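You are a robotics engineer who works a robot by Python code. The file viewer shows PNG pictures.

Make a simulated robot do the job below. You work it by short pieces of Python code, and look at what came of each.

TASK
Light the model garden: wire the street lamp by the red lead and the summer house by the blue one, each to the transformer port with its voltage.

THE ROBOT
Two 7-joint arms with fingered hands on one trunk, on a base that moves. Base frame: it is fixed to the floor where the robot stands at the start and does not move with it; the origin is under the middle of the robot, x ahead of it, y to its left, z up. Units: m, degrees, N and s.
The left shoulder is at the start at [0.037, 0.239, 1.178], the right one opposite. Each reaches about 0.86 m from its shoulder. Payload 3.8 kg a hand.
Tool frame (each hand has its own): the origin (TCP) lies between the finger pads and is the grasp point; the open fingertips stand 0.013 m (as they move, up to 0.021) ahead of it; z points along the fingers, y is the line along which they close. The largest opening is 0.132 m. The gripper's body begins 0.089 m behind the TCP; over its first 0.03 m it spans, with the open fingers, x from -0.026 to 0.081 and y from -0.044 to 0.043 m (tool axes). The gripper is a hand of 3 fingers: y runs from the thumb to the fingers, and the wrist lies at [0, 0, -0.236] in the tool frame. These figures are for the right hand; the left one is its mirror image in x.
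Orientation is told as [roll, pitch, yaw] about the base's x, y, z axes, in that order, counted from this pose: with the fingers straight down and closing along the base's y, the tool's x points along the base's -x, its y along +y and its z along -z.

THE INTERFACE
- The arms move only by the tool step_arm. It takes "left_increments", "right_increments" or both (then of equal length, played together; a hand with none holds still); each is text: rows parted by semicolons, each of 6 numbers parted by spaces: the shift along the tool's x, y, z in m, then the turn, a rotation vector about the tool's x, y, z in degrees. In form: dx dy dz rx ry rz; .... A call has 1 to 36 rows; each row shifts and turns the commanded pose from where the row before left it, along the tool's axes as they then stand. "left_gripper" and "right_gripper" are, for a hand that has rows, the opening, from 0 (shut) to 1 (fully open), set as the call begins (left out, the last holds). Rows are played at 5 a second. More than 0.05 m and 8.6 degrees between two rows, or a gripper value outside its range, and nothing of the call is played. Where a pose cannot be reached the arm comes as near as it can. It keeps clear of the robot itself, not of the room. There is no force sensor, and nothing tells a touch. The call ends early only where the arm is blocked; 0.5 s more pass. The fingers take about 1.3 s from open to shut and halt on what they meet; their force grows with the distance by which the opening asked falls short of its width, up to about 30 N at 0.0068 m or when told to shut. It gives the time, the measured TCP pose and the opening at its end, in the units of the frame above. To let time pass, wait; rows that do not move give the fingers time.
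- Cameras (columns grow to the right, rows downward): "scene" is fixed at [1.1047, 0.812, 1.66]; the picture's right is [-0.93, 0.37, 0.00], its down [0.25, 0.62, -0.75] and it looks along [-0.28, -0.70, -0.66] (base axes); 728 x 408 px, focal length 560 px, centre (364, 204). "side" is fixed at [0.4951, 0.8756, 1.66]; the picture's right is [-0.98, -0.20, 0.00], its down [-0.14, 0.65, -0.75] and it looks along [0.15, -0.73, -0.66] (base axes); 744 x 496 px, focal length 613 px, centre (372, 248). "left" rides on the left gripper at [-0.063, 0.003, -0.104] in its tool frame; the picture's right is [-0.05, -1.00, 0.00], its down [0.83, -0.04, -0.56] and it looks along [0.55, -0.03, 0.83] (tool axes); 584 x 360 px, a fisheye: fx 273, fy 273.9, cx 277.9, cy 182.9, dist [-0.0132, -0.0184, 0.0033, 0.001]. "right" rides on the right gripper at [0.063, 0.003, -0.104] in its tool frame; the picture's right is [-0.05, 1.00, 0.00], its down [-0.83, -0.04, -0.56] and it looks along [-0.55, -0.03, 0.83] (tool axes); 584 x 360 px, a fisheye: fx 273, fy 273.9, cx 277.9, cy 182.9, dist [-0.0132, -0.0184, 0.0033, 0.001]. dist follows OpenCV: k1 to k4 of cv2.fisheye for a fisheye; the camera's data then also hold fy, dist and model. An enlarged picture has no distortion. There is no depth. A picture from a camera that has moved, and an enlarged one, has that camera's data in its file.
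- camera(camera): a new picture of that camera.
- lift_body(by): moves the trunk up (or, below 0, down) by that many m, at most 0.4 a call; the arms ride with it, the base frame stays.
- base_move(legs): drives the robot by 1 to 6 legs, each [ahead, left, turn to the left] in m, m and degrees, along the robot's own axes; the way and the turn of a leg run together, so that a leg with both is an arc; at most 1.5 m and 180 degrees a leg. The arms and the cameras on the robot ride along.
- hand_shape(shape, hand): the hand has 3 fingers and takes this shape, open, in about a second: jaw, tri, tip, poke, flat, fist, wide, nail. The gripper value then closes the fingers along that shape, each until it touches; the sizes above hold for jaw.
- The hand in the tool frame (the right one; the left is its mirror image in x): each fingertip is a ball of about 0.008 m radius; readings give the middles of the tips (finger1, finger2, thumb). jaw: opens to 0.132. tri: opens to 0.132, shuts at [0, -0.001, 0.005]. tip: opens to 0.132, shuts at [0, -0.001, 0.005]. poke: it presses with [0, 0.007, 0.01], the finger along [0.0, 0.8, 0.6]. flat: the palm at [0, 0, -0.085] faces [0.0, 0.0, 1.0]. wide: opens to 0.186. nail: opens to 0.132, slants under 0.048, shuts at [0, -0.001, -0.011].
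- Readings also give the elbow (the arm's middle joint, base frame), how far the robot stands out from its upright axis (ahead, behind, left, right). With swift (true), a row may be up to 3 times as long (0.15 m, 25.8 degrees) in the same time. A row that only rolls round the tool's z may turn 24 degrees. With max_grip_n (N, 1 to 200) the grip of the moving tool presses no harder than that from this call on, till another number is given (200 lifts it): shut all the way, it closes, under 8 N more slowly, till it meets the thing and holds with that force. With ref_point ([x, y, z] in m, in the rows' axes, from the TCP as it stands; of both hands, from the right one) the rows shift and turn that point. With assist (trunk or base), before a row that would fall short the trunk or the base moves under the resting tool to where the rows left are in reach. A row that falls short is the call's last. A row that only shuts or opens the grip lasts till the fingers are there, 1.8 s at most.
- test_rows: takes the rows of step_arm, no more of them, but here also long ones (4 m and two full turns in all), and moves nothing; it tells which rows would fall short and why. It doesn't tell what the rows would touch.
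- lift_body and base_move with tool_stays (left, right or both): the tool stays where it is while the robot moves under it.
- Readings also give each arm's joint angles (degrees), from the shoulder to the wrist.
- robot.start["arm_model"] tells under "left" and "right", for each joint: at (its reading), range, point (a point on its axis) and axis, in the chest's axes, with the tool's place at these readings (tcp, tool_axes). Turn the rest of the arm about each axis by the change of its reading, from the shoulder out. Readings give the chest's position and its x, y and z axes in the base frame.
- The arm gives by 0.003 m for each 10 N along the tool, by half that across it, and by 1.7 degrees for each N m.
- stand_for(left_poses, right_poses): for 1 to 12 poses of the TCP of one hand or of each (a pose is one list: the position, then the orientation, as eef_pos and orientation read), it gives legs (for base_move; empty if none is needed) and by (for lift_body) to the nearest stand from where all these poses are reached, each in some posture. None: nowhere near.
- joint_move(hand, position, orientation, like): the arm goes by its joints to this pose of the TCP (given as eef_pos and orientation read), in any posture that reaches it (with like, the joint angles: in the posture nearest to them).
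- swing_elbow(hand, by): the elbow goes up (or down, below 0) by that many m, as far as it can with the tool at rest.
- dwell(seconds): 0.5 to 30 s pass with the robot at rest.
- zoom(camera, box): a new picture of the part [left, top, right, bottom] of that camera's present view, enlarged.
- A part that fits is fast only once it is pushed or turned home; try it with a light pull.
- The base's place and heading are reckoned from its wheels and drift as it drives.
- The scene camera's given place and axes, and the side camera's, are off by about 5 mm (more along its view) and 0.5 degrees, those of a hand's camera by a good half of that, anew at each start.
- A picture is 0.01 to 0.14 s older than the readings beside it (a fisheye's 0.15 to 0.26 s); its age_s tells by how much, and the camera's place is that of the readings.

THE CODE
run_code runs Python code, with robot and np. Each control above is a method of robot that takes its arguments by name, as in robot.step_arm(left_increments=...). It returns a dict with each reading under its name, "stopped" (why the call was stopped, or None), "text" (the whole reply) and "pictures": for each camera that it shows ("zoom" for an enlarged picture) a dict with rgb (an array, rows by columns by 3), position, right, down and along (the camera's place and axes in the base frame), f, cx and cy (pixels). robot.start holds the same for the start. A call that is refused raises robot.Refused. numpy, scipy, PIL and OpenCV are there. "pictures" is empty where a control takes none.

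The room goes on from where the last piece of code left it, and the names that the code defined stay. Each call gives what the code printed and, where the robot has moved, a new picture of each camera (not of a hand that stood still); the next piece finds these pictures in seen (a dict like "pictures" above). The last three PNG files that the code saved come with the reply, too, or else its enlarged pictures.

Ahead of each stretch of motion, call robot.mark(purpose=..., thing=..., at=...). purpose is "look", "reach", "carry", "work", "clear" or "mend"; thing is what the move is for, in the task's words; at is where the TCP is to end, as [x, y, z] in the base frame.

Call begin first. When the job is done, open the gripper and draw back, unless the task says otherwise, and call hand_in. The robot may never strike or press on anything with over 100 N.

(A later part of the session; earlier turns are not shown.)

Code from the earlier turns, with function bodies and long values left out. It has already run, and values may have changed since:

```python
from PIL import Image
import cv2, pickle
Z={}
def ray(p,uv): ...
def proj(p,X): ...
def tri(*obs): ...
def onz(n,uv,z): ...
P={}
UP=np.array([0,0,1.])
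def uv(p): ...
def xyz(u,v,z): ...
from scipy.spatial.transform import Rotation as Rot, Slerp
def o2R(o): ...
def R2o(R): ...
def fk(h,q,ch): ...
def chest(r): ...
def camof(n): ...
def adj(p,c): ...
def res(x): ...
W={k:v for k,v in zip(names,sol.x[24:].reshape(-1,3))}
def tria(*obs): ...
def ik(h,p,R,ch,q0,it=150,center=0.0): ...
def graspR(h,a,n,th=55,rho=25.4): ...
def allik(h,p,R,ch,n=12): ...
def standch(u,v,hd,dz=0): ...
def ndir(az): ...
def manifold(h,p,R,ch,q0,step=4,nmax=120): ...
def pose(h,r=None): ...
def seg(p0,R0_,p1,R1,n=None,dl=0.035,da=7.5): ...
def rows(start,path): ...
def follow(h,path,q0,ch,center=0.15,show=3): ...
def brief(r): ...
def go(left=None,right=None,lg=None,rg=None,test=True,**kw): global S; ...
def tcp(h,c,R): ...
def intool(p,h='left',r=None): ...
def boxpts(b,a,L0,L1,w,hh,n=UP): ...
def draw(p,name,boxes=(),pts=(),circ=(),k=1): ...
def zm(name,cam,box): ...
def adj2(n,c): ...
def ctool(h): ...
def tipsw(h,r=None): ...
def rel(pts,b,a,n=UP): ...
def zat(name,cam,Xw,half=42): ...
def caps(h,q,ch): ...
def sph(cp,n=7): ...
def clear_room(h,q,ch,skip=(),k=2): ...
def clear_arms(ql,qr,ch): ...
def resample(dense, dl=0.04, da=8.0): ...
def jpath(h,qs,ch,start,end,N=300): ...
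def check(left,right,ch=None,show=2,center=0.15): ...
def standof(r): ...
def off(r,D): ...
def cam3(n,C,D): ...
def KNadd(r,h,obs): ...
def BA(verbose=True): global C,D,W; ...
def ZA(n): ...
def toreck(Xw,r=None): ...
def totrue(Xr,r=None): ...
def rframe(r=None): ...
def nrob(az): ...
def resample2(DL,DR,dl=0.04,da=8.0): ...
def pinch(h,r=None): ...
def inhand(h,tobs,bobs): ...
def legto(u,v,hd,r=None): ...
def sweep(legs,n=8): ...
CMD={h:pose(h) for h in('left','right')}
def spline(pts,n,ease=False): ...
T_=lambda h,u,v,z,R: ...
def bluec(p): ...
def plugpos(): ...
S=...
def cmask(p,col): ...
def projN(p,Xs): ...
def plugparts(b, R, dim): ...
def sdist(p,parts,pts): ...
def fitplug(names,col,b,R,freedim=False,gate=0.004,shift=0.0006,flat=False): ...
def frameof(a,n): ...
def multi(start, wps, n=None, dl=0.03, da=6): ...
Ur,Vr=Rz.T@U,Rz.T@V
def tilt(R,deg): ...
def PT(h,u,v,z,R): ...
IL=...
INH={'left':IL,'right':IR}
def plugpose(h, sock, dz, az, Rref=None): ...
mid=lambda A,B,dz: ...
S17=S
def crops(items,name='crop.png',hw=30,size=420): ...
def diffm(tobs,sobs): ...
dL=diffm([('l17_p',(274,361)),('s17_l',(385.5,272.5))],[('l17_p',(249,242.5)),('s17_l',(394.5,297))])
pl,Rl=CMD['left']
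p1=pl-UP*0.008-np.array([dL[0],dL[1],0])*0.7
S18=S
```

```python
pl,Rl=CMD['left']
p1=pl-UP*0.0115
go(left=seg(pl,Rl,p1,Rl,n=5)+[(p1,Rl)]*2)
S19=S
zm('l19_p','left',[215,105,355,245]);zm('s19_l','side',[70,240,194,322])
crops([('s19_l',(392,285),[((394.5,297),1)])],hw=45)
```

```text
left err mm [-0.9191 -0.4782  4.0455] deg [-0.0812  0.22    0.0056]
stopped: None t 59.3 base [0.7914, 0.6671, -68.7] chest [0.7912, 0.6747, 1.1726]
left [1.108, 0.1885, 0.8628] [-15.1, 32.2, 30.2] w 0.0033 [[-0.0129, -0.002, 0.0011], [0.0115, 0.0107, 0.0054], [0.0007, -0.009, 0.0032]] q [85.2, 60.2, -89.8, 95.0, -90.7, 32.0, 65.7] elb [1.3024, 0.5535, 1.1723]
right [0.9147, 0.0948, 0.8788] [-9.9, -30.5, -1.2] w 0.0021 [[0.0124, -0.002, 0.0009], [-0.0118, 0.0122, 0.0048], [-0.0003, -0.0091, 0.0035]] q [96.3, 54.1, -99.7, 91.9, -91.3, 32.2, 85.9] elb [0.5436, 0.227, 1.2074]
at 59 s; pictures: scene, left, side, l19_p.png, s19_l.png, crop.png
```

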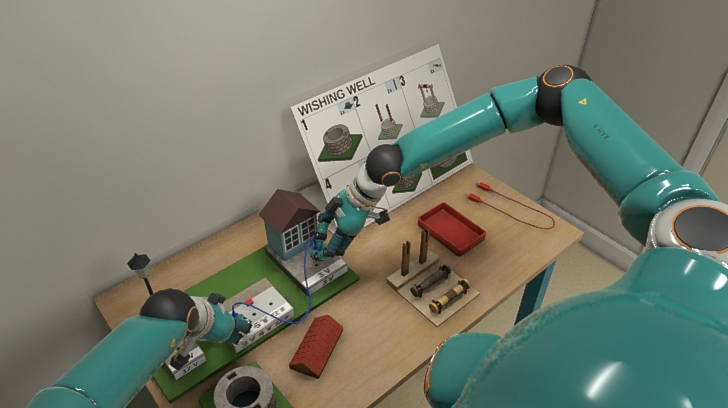

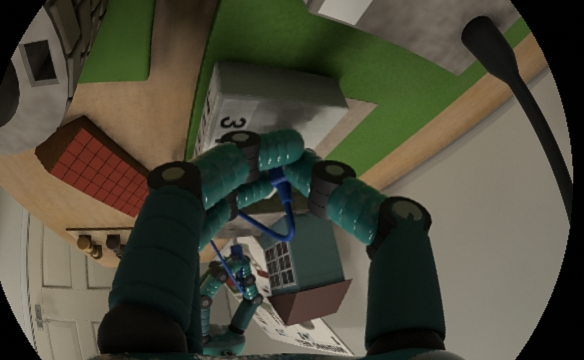

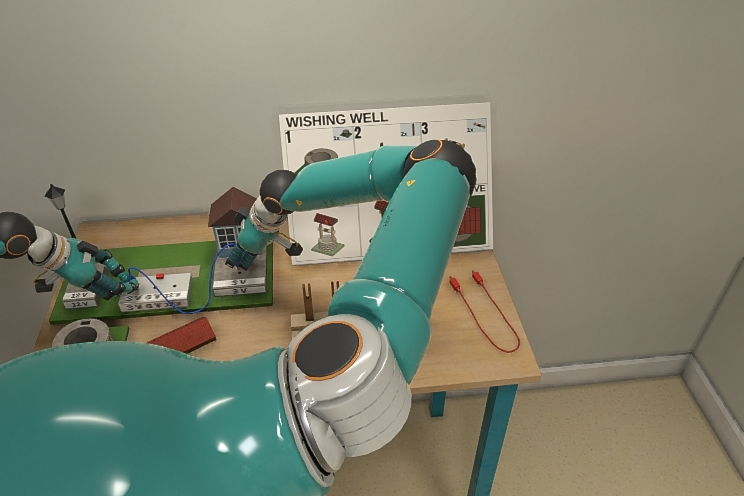

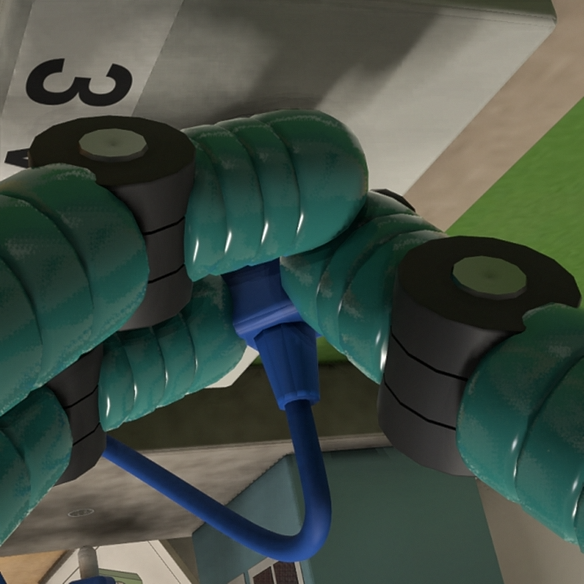

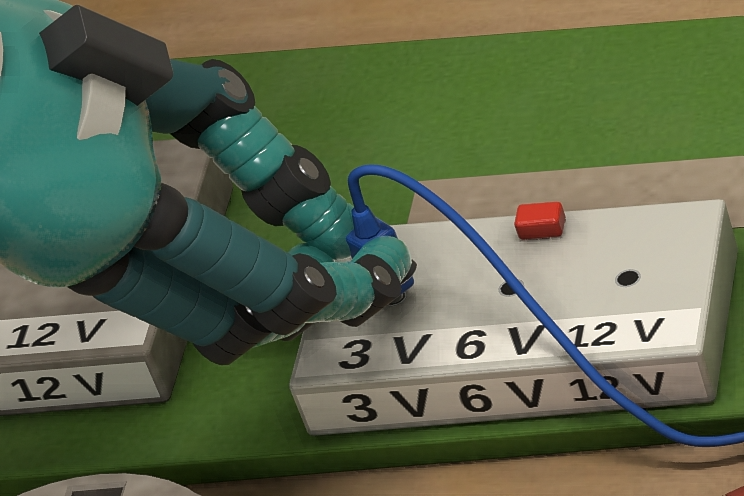

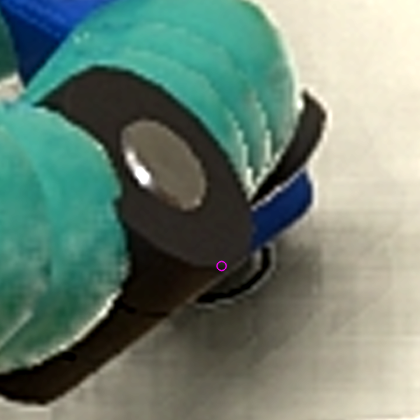

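```python
crops([('s17_l',(352,185),[((348,176),2)]),('s18_l',(358,205),[((355,197),2)]),('s19_l',(364,220),[((360,212),2)])],hw=35,size=400)
s_=tria(('l17_p',(249,242.5)),('s17_l',(394.5,297)))[0]
for o in([('l19_p',(301,402)),('s19_l',(360,212))],):
    b_,e=tria(*o);print('boot - socket',uv(b_-s_)*1000,e)
for r_,n in((S17,'s17_l'),(S18,'s18_l'),(S19,'s19_l')):
    p,R=pose('left',r_);b_=totrue(p+R@IL[1]);print(n,proj(ZA(n),b_),uv(b_-s_)*1000,uv(totrue(p+R@IL[0])-s_)*1000)
print(tipsw('left'))
zm('c19_l','scene',[190,290,311,358]);zat('r19_o','right',toreck(W['T3'])+[0,0,0.015],26)
```

```text
boot - socket [ 0.7259 -0.5994 38.2295] [0.2, 0.2]
s17_l [352.0106 181.5187] [-0.1977 -0.5029 50.9243] [-0.0363 -0.3156  9.4538]
s18_l [358.8573 197.5152] [-0.391  -0.7607 43.9205] [-0.2415 -0.5132  2.4502]
s19_l [365.8985 212.9564] [-0.3166 -1.9701 36.2212] [-0.4863 -1.9738 -5.2497]
[[1.1183 0.1919 0.8555]
 [1.0914 0.1892 0.8622]
 [1.1119 0.1798 0.8625]]
at 59 s; pictures: crop.png, c19_l.png, r19_o.png
```

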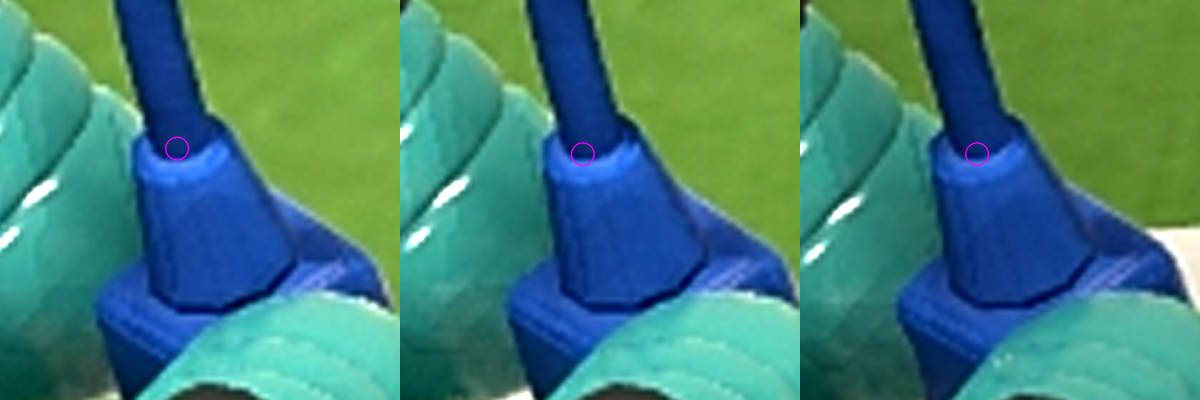

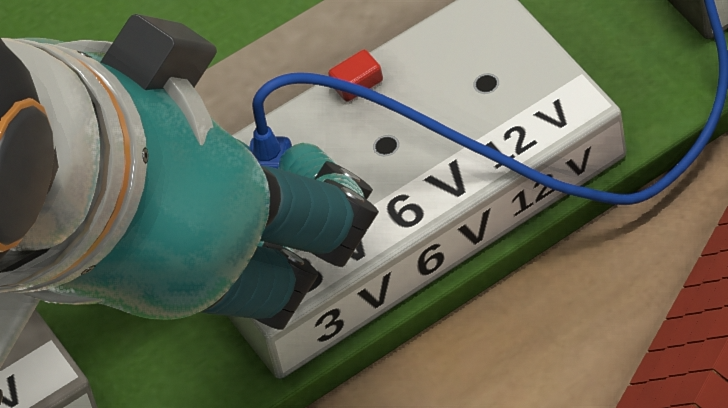

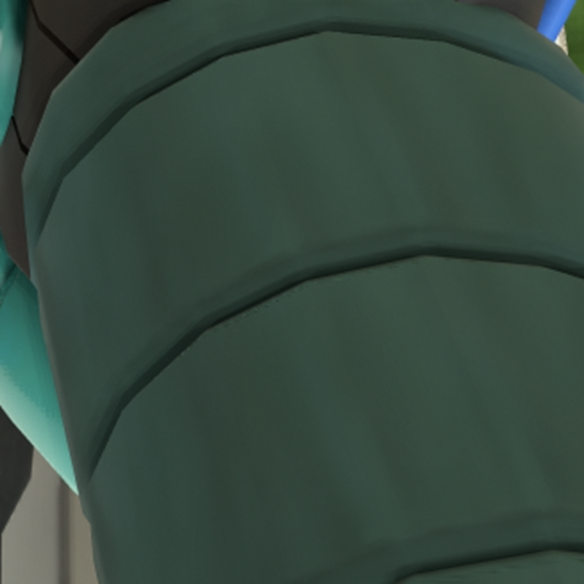

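```python
pl,Rl=CMD['left']
p1=pl-UP*0.004+Vr*0.0005
go(left=[(pl,Rl)]+seg(pl,Rl,p1,Rl,n=3)+[(p1,Rl)]*2,lg=0.0,max_grip_n=30)
S20=S
zm('l20_p','left',[215,105,355,245]);zm('s20_l','side',[70,240,194,322]);zm('c20_l','scene',[190,290,311,358])
```

```text
left err mm [-1.4561 -0.5509  3.1455] deg [-0.0307  0.1337 -0.1944]
stopped: None t 60.6 base [0.7914, 0.6671, -68.7] chest [0.7912, 0.6746, 1.1725]
left [1.1073, 0.1889, 0.8579] [-15.1, 32.1, 30.0] w 0.0032 [[-0.0122, -0.0039, 0.0003], [0.0115, 0.0107, 0.0054], [0.0006, -0.008, 0.0026]] q [84.9, 60.0, -89.9, 94.8, -91.2, 31.7, 65.9] elb [1.3027, 0.5488, 1.1682]
right [0.9146, 0.0949, 0.8792] [-9.9, -30.5, -1.2] w 0.0021 [[0.0124, -0.002, 0.0009], [-0.0118, 0.0122, 0.0048], [-0.0003, -0.0091, 0.0035]] q [96.3, 54.1, -99.7, 92.1, -91.4, 32.2, 86.1] elb [0.546, 0.2253, 1.2077]
at 61 s; pictures: scene, left, side, l20_p.png, s20_l.png, c20_l.png
```

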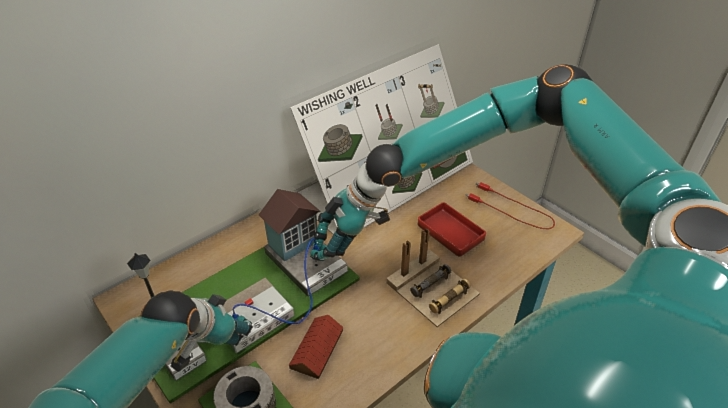

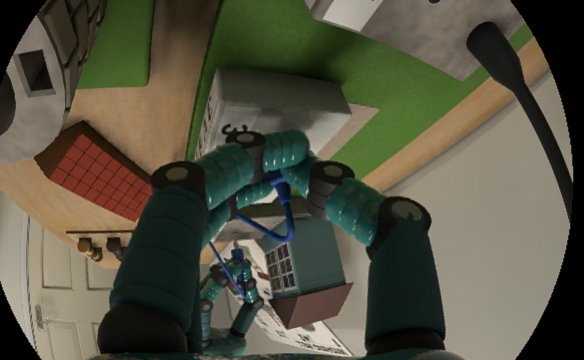

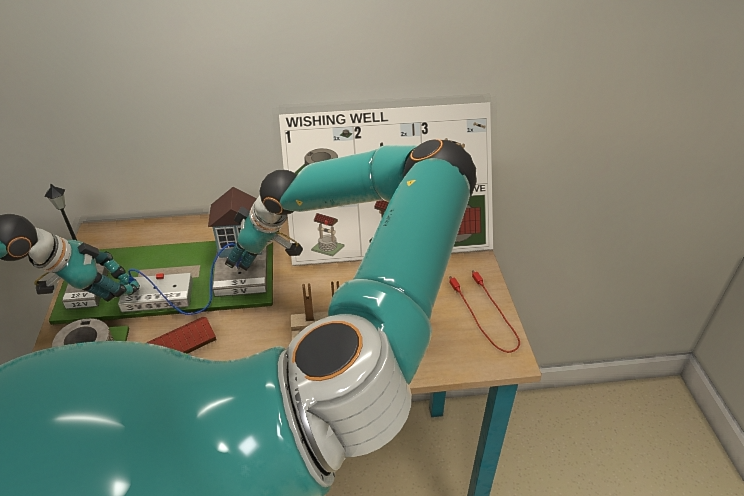

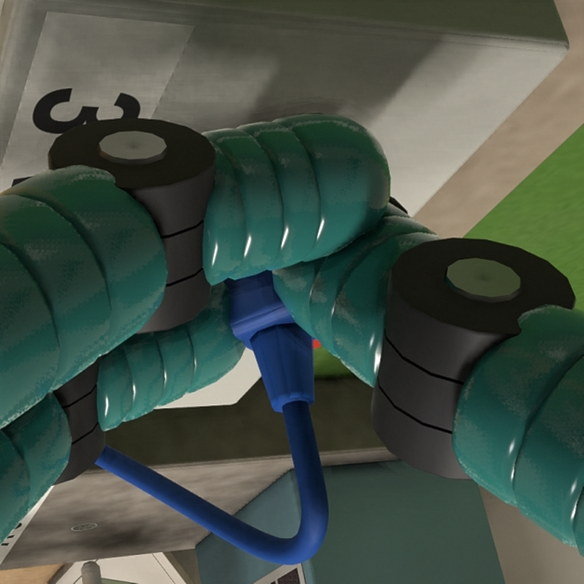

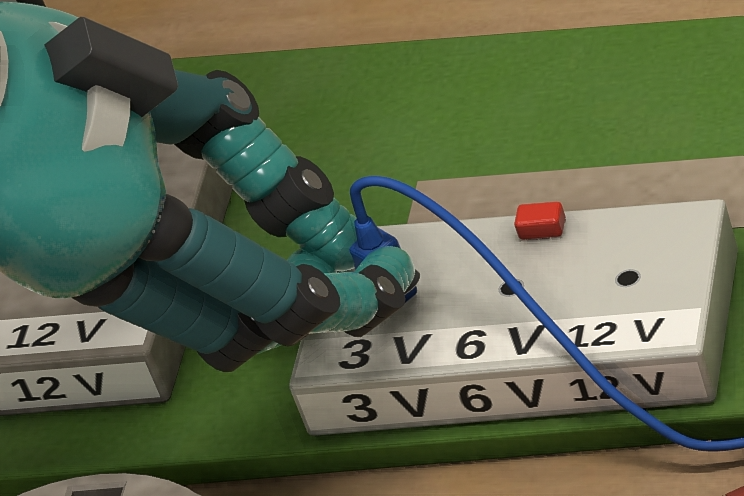

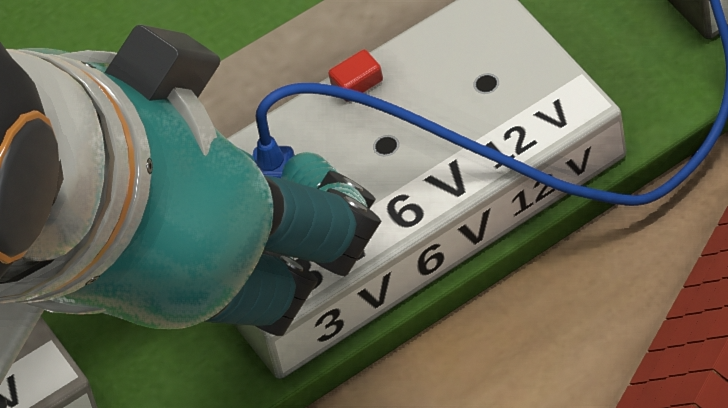

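```python
crops([('s20_l',(368,230),[((363.5,221),2)]),('c19_l',(264,140),[((264,132),2)]),('c20_l',(267,150),[((267,142),2)])],hw=35,size=400)
for o in([('s19_l',(360.5,211)),('c19_l',(264,132))],[('s20_l',(363.5,221)),('c20_l',(267,142))]):
    b_,e=tria(*o);print('boot - socket',uv(b_-tria(*P['T3'])[0])*1000,e)
b_,e=tria(('s20_l',(363.5,221)),('l20_p',(294,404)));print(uv(b_-s_)*1000,e)
```

```text
boot - socket [-0.0117  1.1826 38.6538] [0.0, 0.0]
boot - socket [ 0.0473  1.6978 34.7084] [0.1, 0.1]
[ 0.7357 -0.6156 33.894 ] [0.2, 0.2]
at 61 s; pictures: crop.png
```

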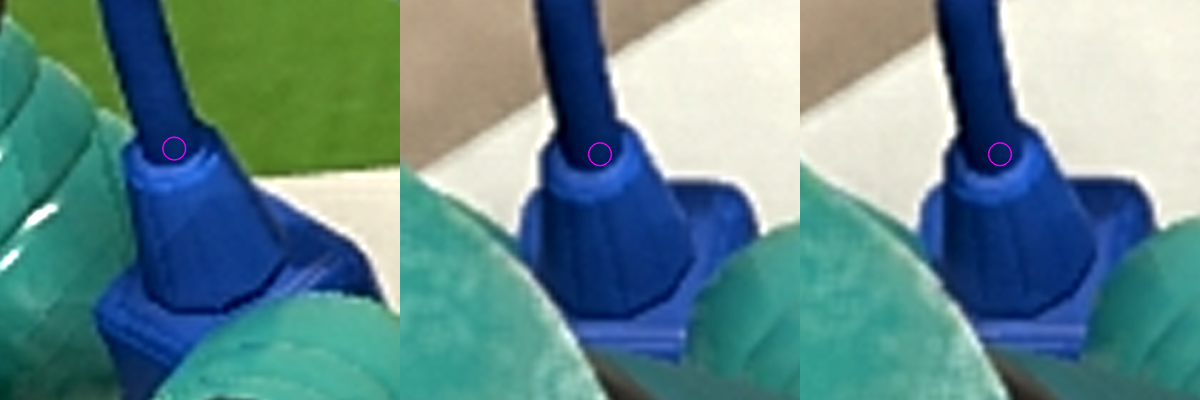

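```python
def track(n0,q0,n1,hw=14):
    A=Z[n0]['rgb'].astype(np.float32);B=Z[n1]['rgb'].astype(np.float32);x,y=int(q0[0]),int(q0[1])
    T=A[y-hw:y+hw,x-hw:x+hw];Sx=B[y-hw-25:y+hw+25,x-hw-25:x+hw+25]
    k=4;m=cv2.matchTemplate(cv2.resize(Sx,None,fx=k,fy=k,interpolation=cv2.INTER_CUBIC),cv2.resize(T,None,fx=k,fy=k,interpolation=cv2.INTER_CUBIC),cv2.TM_CCOEFF_NORMED)
    _,v,_,l=cv2.minMaxLoc(m);return np.array(q0)+np.array(l)/k-25,round(v,2)
pl,Rl=CMD['left']
p1=pl-UP*0.002
go(left=seg(pl,Rl,p1,Rl,n=2)+[(p1,Rl)])
zm('s21_l','side',[70,240,194,322]);zm('c21_l','scene',[190,290,311,358])
qs,v=track('s20_l',(363.5,221),'s21_l',10);qc,v2=track('c20_l',(267,142),'c21_l',10);print(qs,qc,v,v2,uv(tria(('s21_l',qs),('c21_l',qc))[0]-tria(*P['T3'])[0])*1000)
pm=pose('left')[0]
p2=np.array([p1[0],p1[1],pm[2]+0.0018])
go(left=seg(p1,Rl,p2,Rl,n=3)+[(p2,Rl)]*2)
zm('s22_l','side',[70,240,194,322]);zm('c22_l','scene',[190,290,311,358])
qs,v=track('s20_l',(363.5,221),'s22_l',10);qc,v2=track('c20_l',(267,142),'c22_l',10);print(qs,qc,v,v2,uv(tria(('s22_l',qs),('c22_l',qc))[0]-tria(*P['T3'])[0])*1000)
zm('l22_p','left',[200,105,355,290])
```

```text
left err mm [-1.3561 -0.7509  4.7455] deg [-0.2274  0.1352 -0.0882]
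stopped: None t 61.3 base [0.7914, 0.6671, -68.7] chest [0.7911, 0.6749, 1.1726]
left [1.1074, 0.1887, 0.8575] [-15.3, 32.2, 30.0] w 0.0032 [[-0.0122, -0.0039, 0.0003], [0.0115, 0.0107, 0.0054], [0.0006, -0.008, 0.0026]] q [84.7, 59.9, -89.8, 94.7, -91.3, 31.5, 65.8] elb [1.3024, 0.5489, 1.1702]
right [0.9145, 0.0951, 0.8792] [-10.0, -30.6, -1.2] w 0.0021 [[0.0124, -0.002, 0.0009], [-0.0118, 0.0122, 0.0048], [-0.0003, -0.0091, 0.0035]] q [96.3, 54.1, -99.7, 92.0, -91.4, 32.2, 86.0] elb [0.546, 0.2253, 1.2077]
[363.75 220.5 ] [266.25 141.5 ] 0.97 0.99 [ 0.082   1.2877 34.548 ]
left err mm [-1.2561 -0.2509 -1.    ] deg [ 0.166   0.1325 -0.1003]
stopped: None t 62.4 base [0.7914, 0.6671, -68.7] chest [0.7914, 0.6739, 1.1725]
left [1.1075, 0.1892, 0.8583] [-14.9, 32.0, 30.2] w 0.0029 [[-0.0122, -0.0039, 0.0003], [0.0115, 0.0107, 0.0054], [0.0006, -0.008, 0.0026]] q [85.0, 60.1, -89.8, 94.9, -91.1, 32.1, 66.0] elb [1.3025, 0.554, 1.1699]
right [0.9159, 0.0945, 0.8792] [-10.0, -30.6, -1.2] w 0.0021 [[0.0124, -0.002, 0.0009], [-0.0118, 0.0122, 0.0048], [-0.0003, -0.0091, 0.0035]] q [96.4, 54.2, -99.7, 92.1, -91.5, 32.3, 86.1] elb [0.546, 0.2253, 1.2077]
[363. 221.] [266.   142.25] 0.98 0.99 [ 0.2761  1.4731 34.5391]
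at 62 s; pictures: scene, side, s22_l.png, c22_l.png, l22_p.png
```

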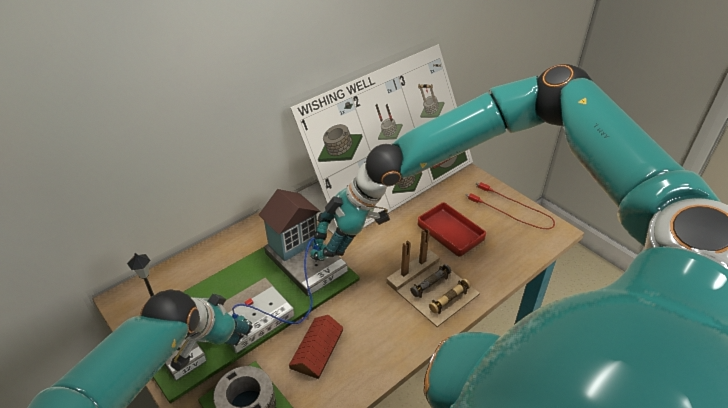

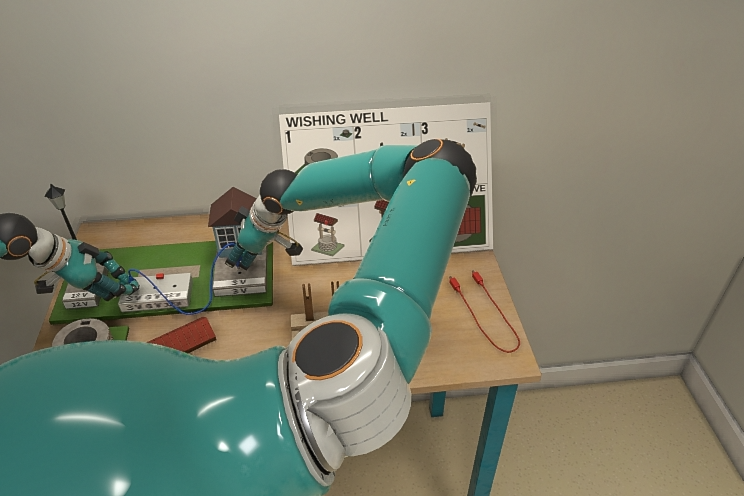

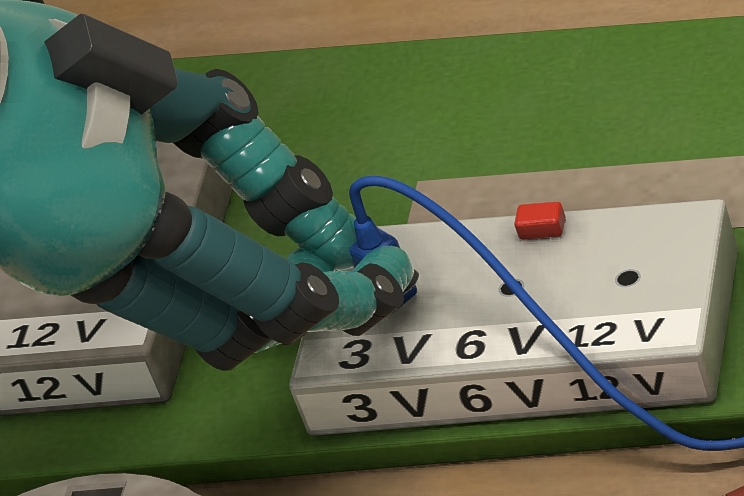

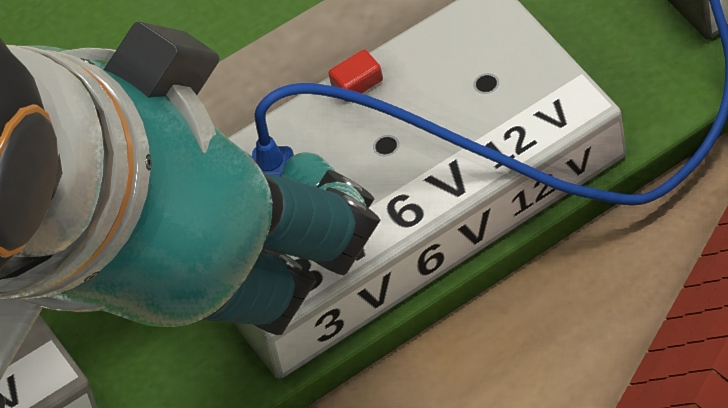

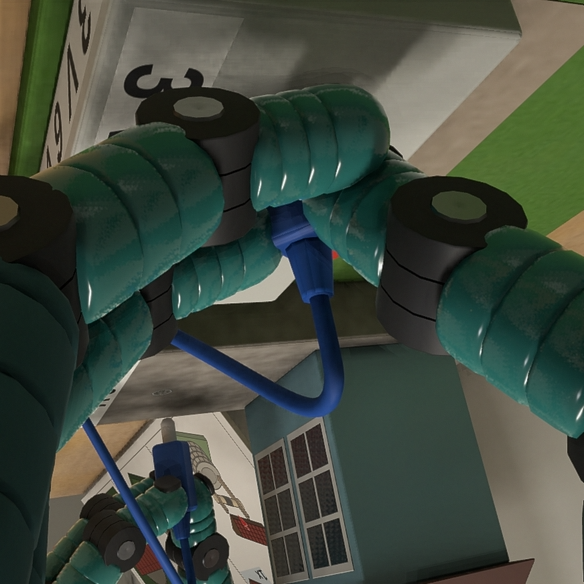

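```python
S22=S
zat('l22_o','left',toreck(W['house'])+[0,0,0.02],28);zm('r22_p','right',[245,85,325,165]);zm('s22_r','side',[180,230,304,312])
```

```text
at 62 s; pictures: l22_o.png, r22_p.png, s22_r.png
```

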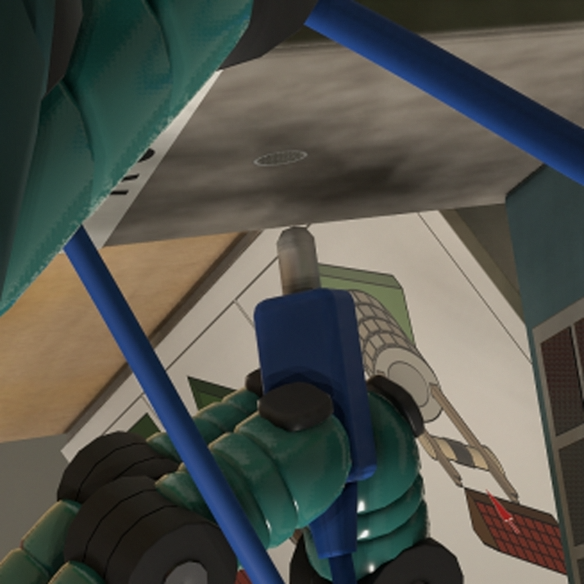

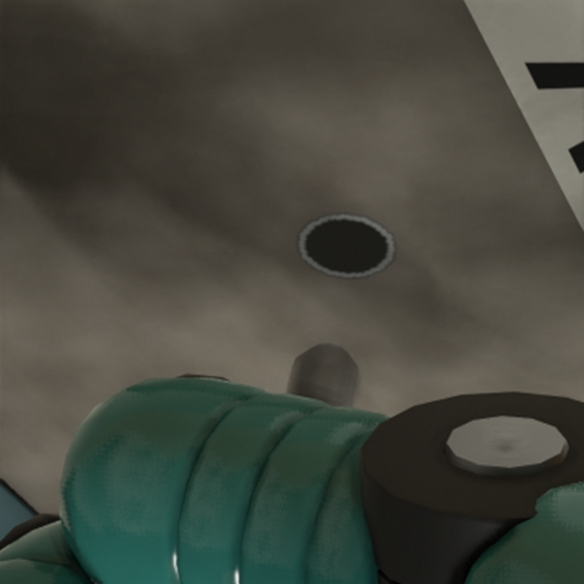

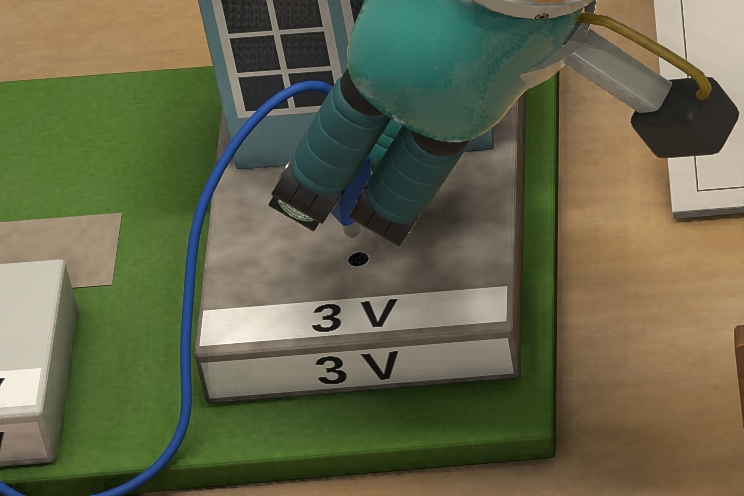

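```python
zm('r22_q','right',[215,105,355,245]);zm('c22_r','scene',[255,235,376,303])
dR=diffm([('l22_o',(296,245)),('r22_p',(324,380)),('s22_r',(352,229.5))],[('l22_o',(281,158)),('r22_p',(347,246)),('s22_r',(358,259))])
diffm([('l22_o',(296,245)),('r22_p',(324,380))],[('l22_o',(281,158)),('r22_p',(347,246))])
diffm([('l22_o',(296,245)),('s22_r',(352,229.5))],[('l22_o',(281,158)),('s22_r',(358,259))])
```

```text
tip-socket uv mm [ 0.0858 -0.5066 12.716 ] [0.4, 1.1, 0.8] [0.4, 1.1, 0.7] socket [ 0.9024 -0.2085  0.8382]
tip-socket uv mm [ 0.034  -0.5322 12.7428] [0.8, 0.8] [0.7, 0.7] socket [ 0.9023 -0.2087  0.8385]
tip-socket uv mm [ 0.1142 -0.5078 12.6684] [0.2, 0.2] [0.2, 0.2] socket [ 0.9024 -0.2079  0.838 ]
at 62 s; pictures: r22_q.png, c22_r.png
```

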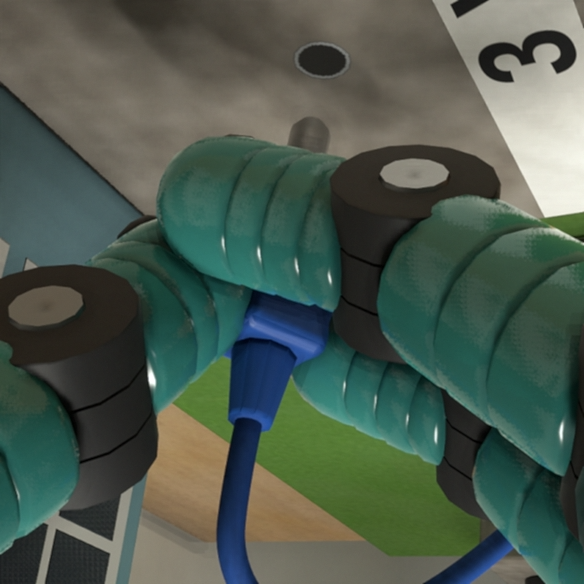

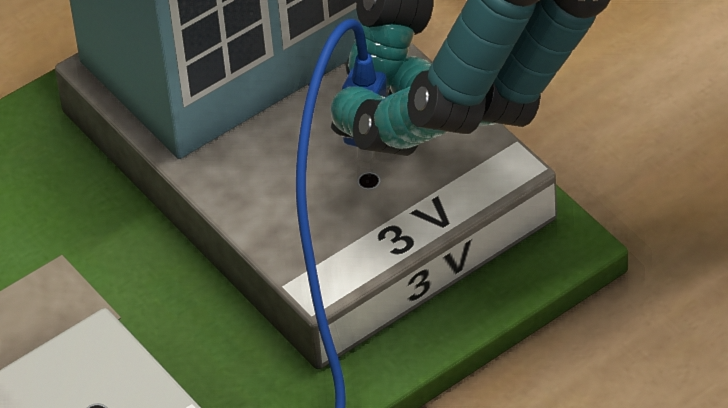

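```python
IR=inhand('right',[('l22_o',(296,245)),('r22_p',(324,380))],[('l22_o',(341,552)),('r22_q',(251,418))])
INH['right']=IR
def upright(h,I,shift):
    # turn the commanded pose about the pin's tip so that the plug stands upright, then shift
    pc,Rc=CMD[h];pm,Rm=pose(h);t,b=I;a_=Rm@(t-b)/np.linalg.norm(t-b);ax=np.cross(a_,-UP)
    Rt=Rot.from_rotvec(ax).as_matrix();print('turn deg',np.degrees(np.linalg.norm(ax)))
    Rn=Rt@Rc;return pc+Rc@t-Rn@t+shift,Rn
pn,Rn=upright('right',IR,-np.array([dR[0],dR[1],dR[2]-0.004]))
pl,Rl=CMD['left']
robot.mark(purpose="work",thing="blue plug into the summer house's socket",at=list(map(float,pn-UP*0.012)))
go(right=seg(*CMD['right'],pn,Rn,n=3)+[(pn,Rn)]*2,left=[(pl-UP*0.0012,Rl)])
S23=S
zat('l23_o','left',toreck(W['house'])+[0,0,0.02],28);zm('r23_p','right',[245,85,325,165]);zm('s23_r','side',[180,230,304,312])
```

```text
right tip [ 6.1053  7.7344 27.9213] [0.8, 0.8] boot [-12.5399  -1.0207  -8.0843] [0.3, 0.3] len 41.481325265708826 dir uv [ 0.0824  0.0308 -0.9961]
turn deg 5.040437517819999
left err mm [-0.9561 -0.4509  0.1   ] deg [ 0.166   0.1325 -0.1003]
right err mm [0.0379 0.1086 1.0265] deg [ 0.0952 -0.0097  0.0364]
stopped: None t 63.9 base [0.7914, 0.6671, -68.7] chest [0.7914, 0.6742, 1.1725]
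left [1.1078, 0.189, 0.8582] [-14.9, 32.0, 30.2] w 0.002 [[-0.0122, -0.0039, 0.0003], [0.0115, 0.0107, 0.0054], [-0.0004, -0.0093, 0.0024]] q [85.0, 60.0, -89.8, 94.8, -91.1, 32.1, 65.8] elb [1.3025, 0.554, 1.1699]
right [0.918, 0.0975, 0.8702] [-13.5, -26.6, 0.6] w 0.0021 [[0.0124, -0.002, 0.0009], [-0.0118, 0.0122, 0.0048], [-0.0003, -0.0091, 0.0035]] q [98.2, 51.9, -102.1, 93.1, -99.3, 34.5, 93.5] elb [0.5576, 0.2271, 1.2094]
at 64 s; pictures: scene, right, side, l23_o.png, r23_p.png, s23_r.png
```

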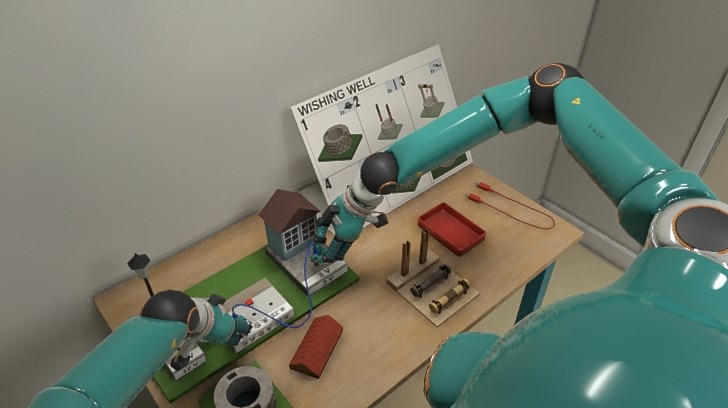

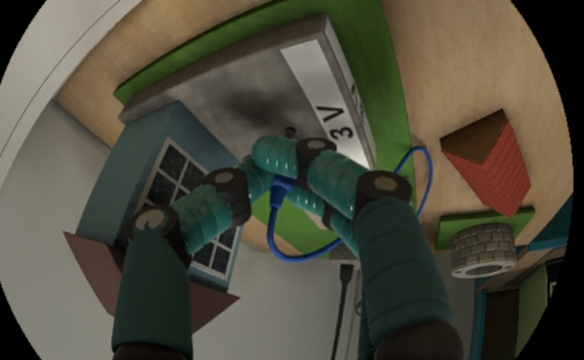

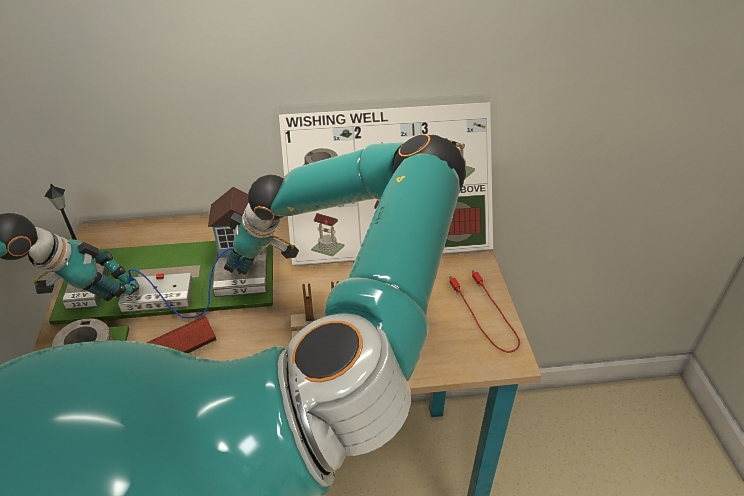

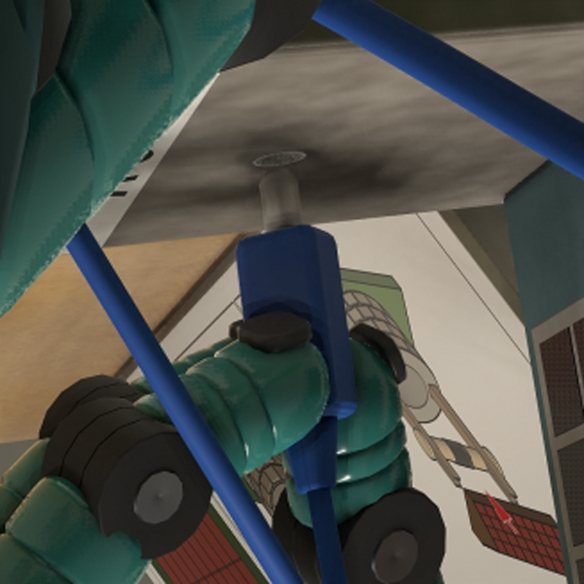

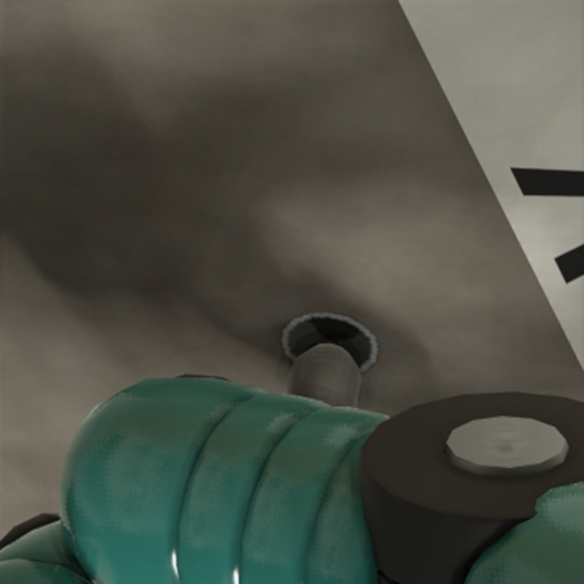

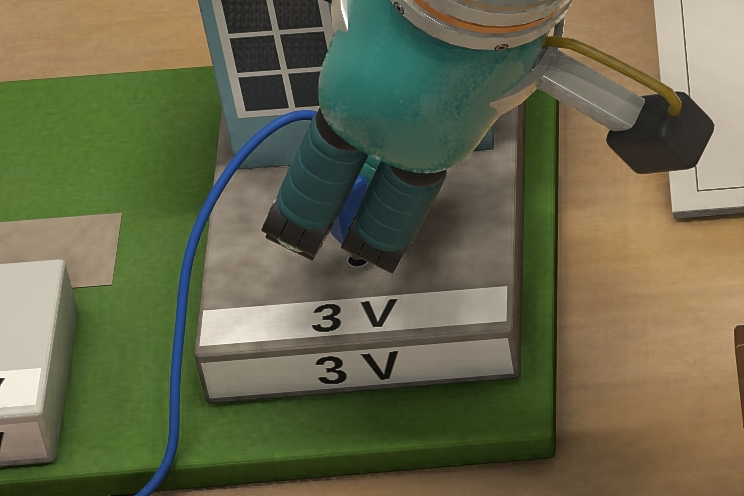

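```python
dR=diffm([('l23_o',(278,187)),('r23_p',(325,380))],[('l23_o',(279,159)),('r23_p',(330,343))])
pr,Rr=CMD['right']
p1=pr-np.array([dR[0],dR[1],0])*0.7-UP*0.0065
go(right=seg(pr,Rr,p1,Rr,n=3))
p2=p1-UP*0.0095
go(right=seg(p1,Rr,p2,Rr,n=5)+[(p2,Rr)]*2,rg=0.0,max_grip_n=30)
S24=S
zat('l24_o','left',toreck(W['house'])+[0,0,0.02],28);zm('c24_r','scene',[255,235,376,303])
```

```text
tip-socket uv mm [-0.3589  0.5323  4.0204] [1.6, 1.6] [1.5, 1.5] socket [ 0.9018 -0.2094  0.8389]
right err mm [ 1.08   -1.1196  3.3265] deg [ 0.0079 -0.2107 -0.0084]
stopped: None t 64.8 base [0.7914, 0.6671, -68.7] chest [0.7913, 0.6745, 1.1726]
left [1.1077, 0.1891, 0.8581] [-14.9, 32.0, 30.2] w 0.002 [[-0.0118, -0.005, -0.0003], [0.0115, 0.0107, 0.0054], [-0.0004, -0.0093, 0.0024]] q [84.9, 59.9, -89.8, 94.7, -91.0, 32.1, 65.8] elb [1.3025, 0.554, 1.1699]
right [0.9194, 0.096, 0.866] [-13.6, -26.8, 0.6] w 0.0022 [[0.0124, -0.002, 0.0009], [-0.0118, 0.0109, 0.0048], [-0.0003, -0.0091, 0.0035]] q [97.6, 51.4, -102.1, 92.4, -99.8, 34.1, 93.6] elb [0.5605, 0.2281, 1.2096]
right err mm [-0.52   -1.2196  6.4265] deg [-0.2578 -0.4135 -0.1436]
stopped: None t 66.3 base [0.7914, 0.6671, -68.7] chest [0.7911, 0.6748, 1.1727]
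left [1.1076, 0.1892, 0.8581] [-14.9, 32.0, 30.2] w 0.002 [[-0.0118, -0.005, -0.0003], [0.0115, 0.0107, 0.0054], [-0.0004, -0.0093, 0.0024]] q [84.9, 59.9, -89.8, 94.7, -91.0, 32.1, 65.8] elb [1.2998, 0.5488, 1.168]
right [0.9178, 0.0959, 0.8596] [-13.9, -27.0, 0.6] w 0.0021 [[0.0125, -0.0036, 0.0007], [-0.0118, 0.0115, 0.0037], [-0.0001, -0.0081, 0.0027]] q [97.5, 50.8, -103.4, 92.0, -100.4, 32.6, 94.3] elb [0.5618, 0.226, 1.2088]
at 66 s; pictures: scene, right, side, l24_o.png, c24_r.png
```

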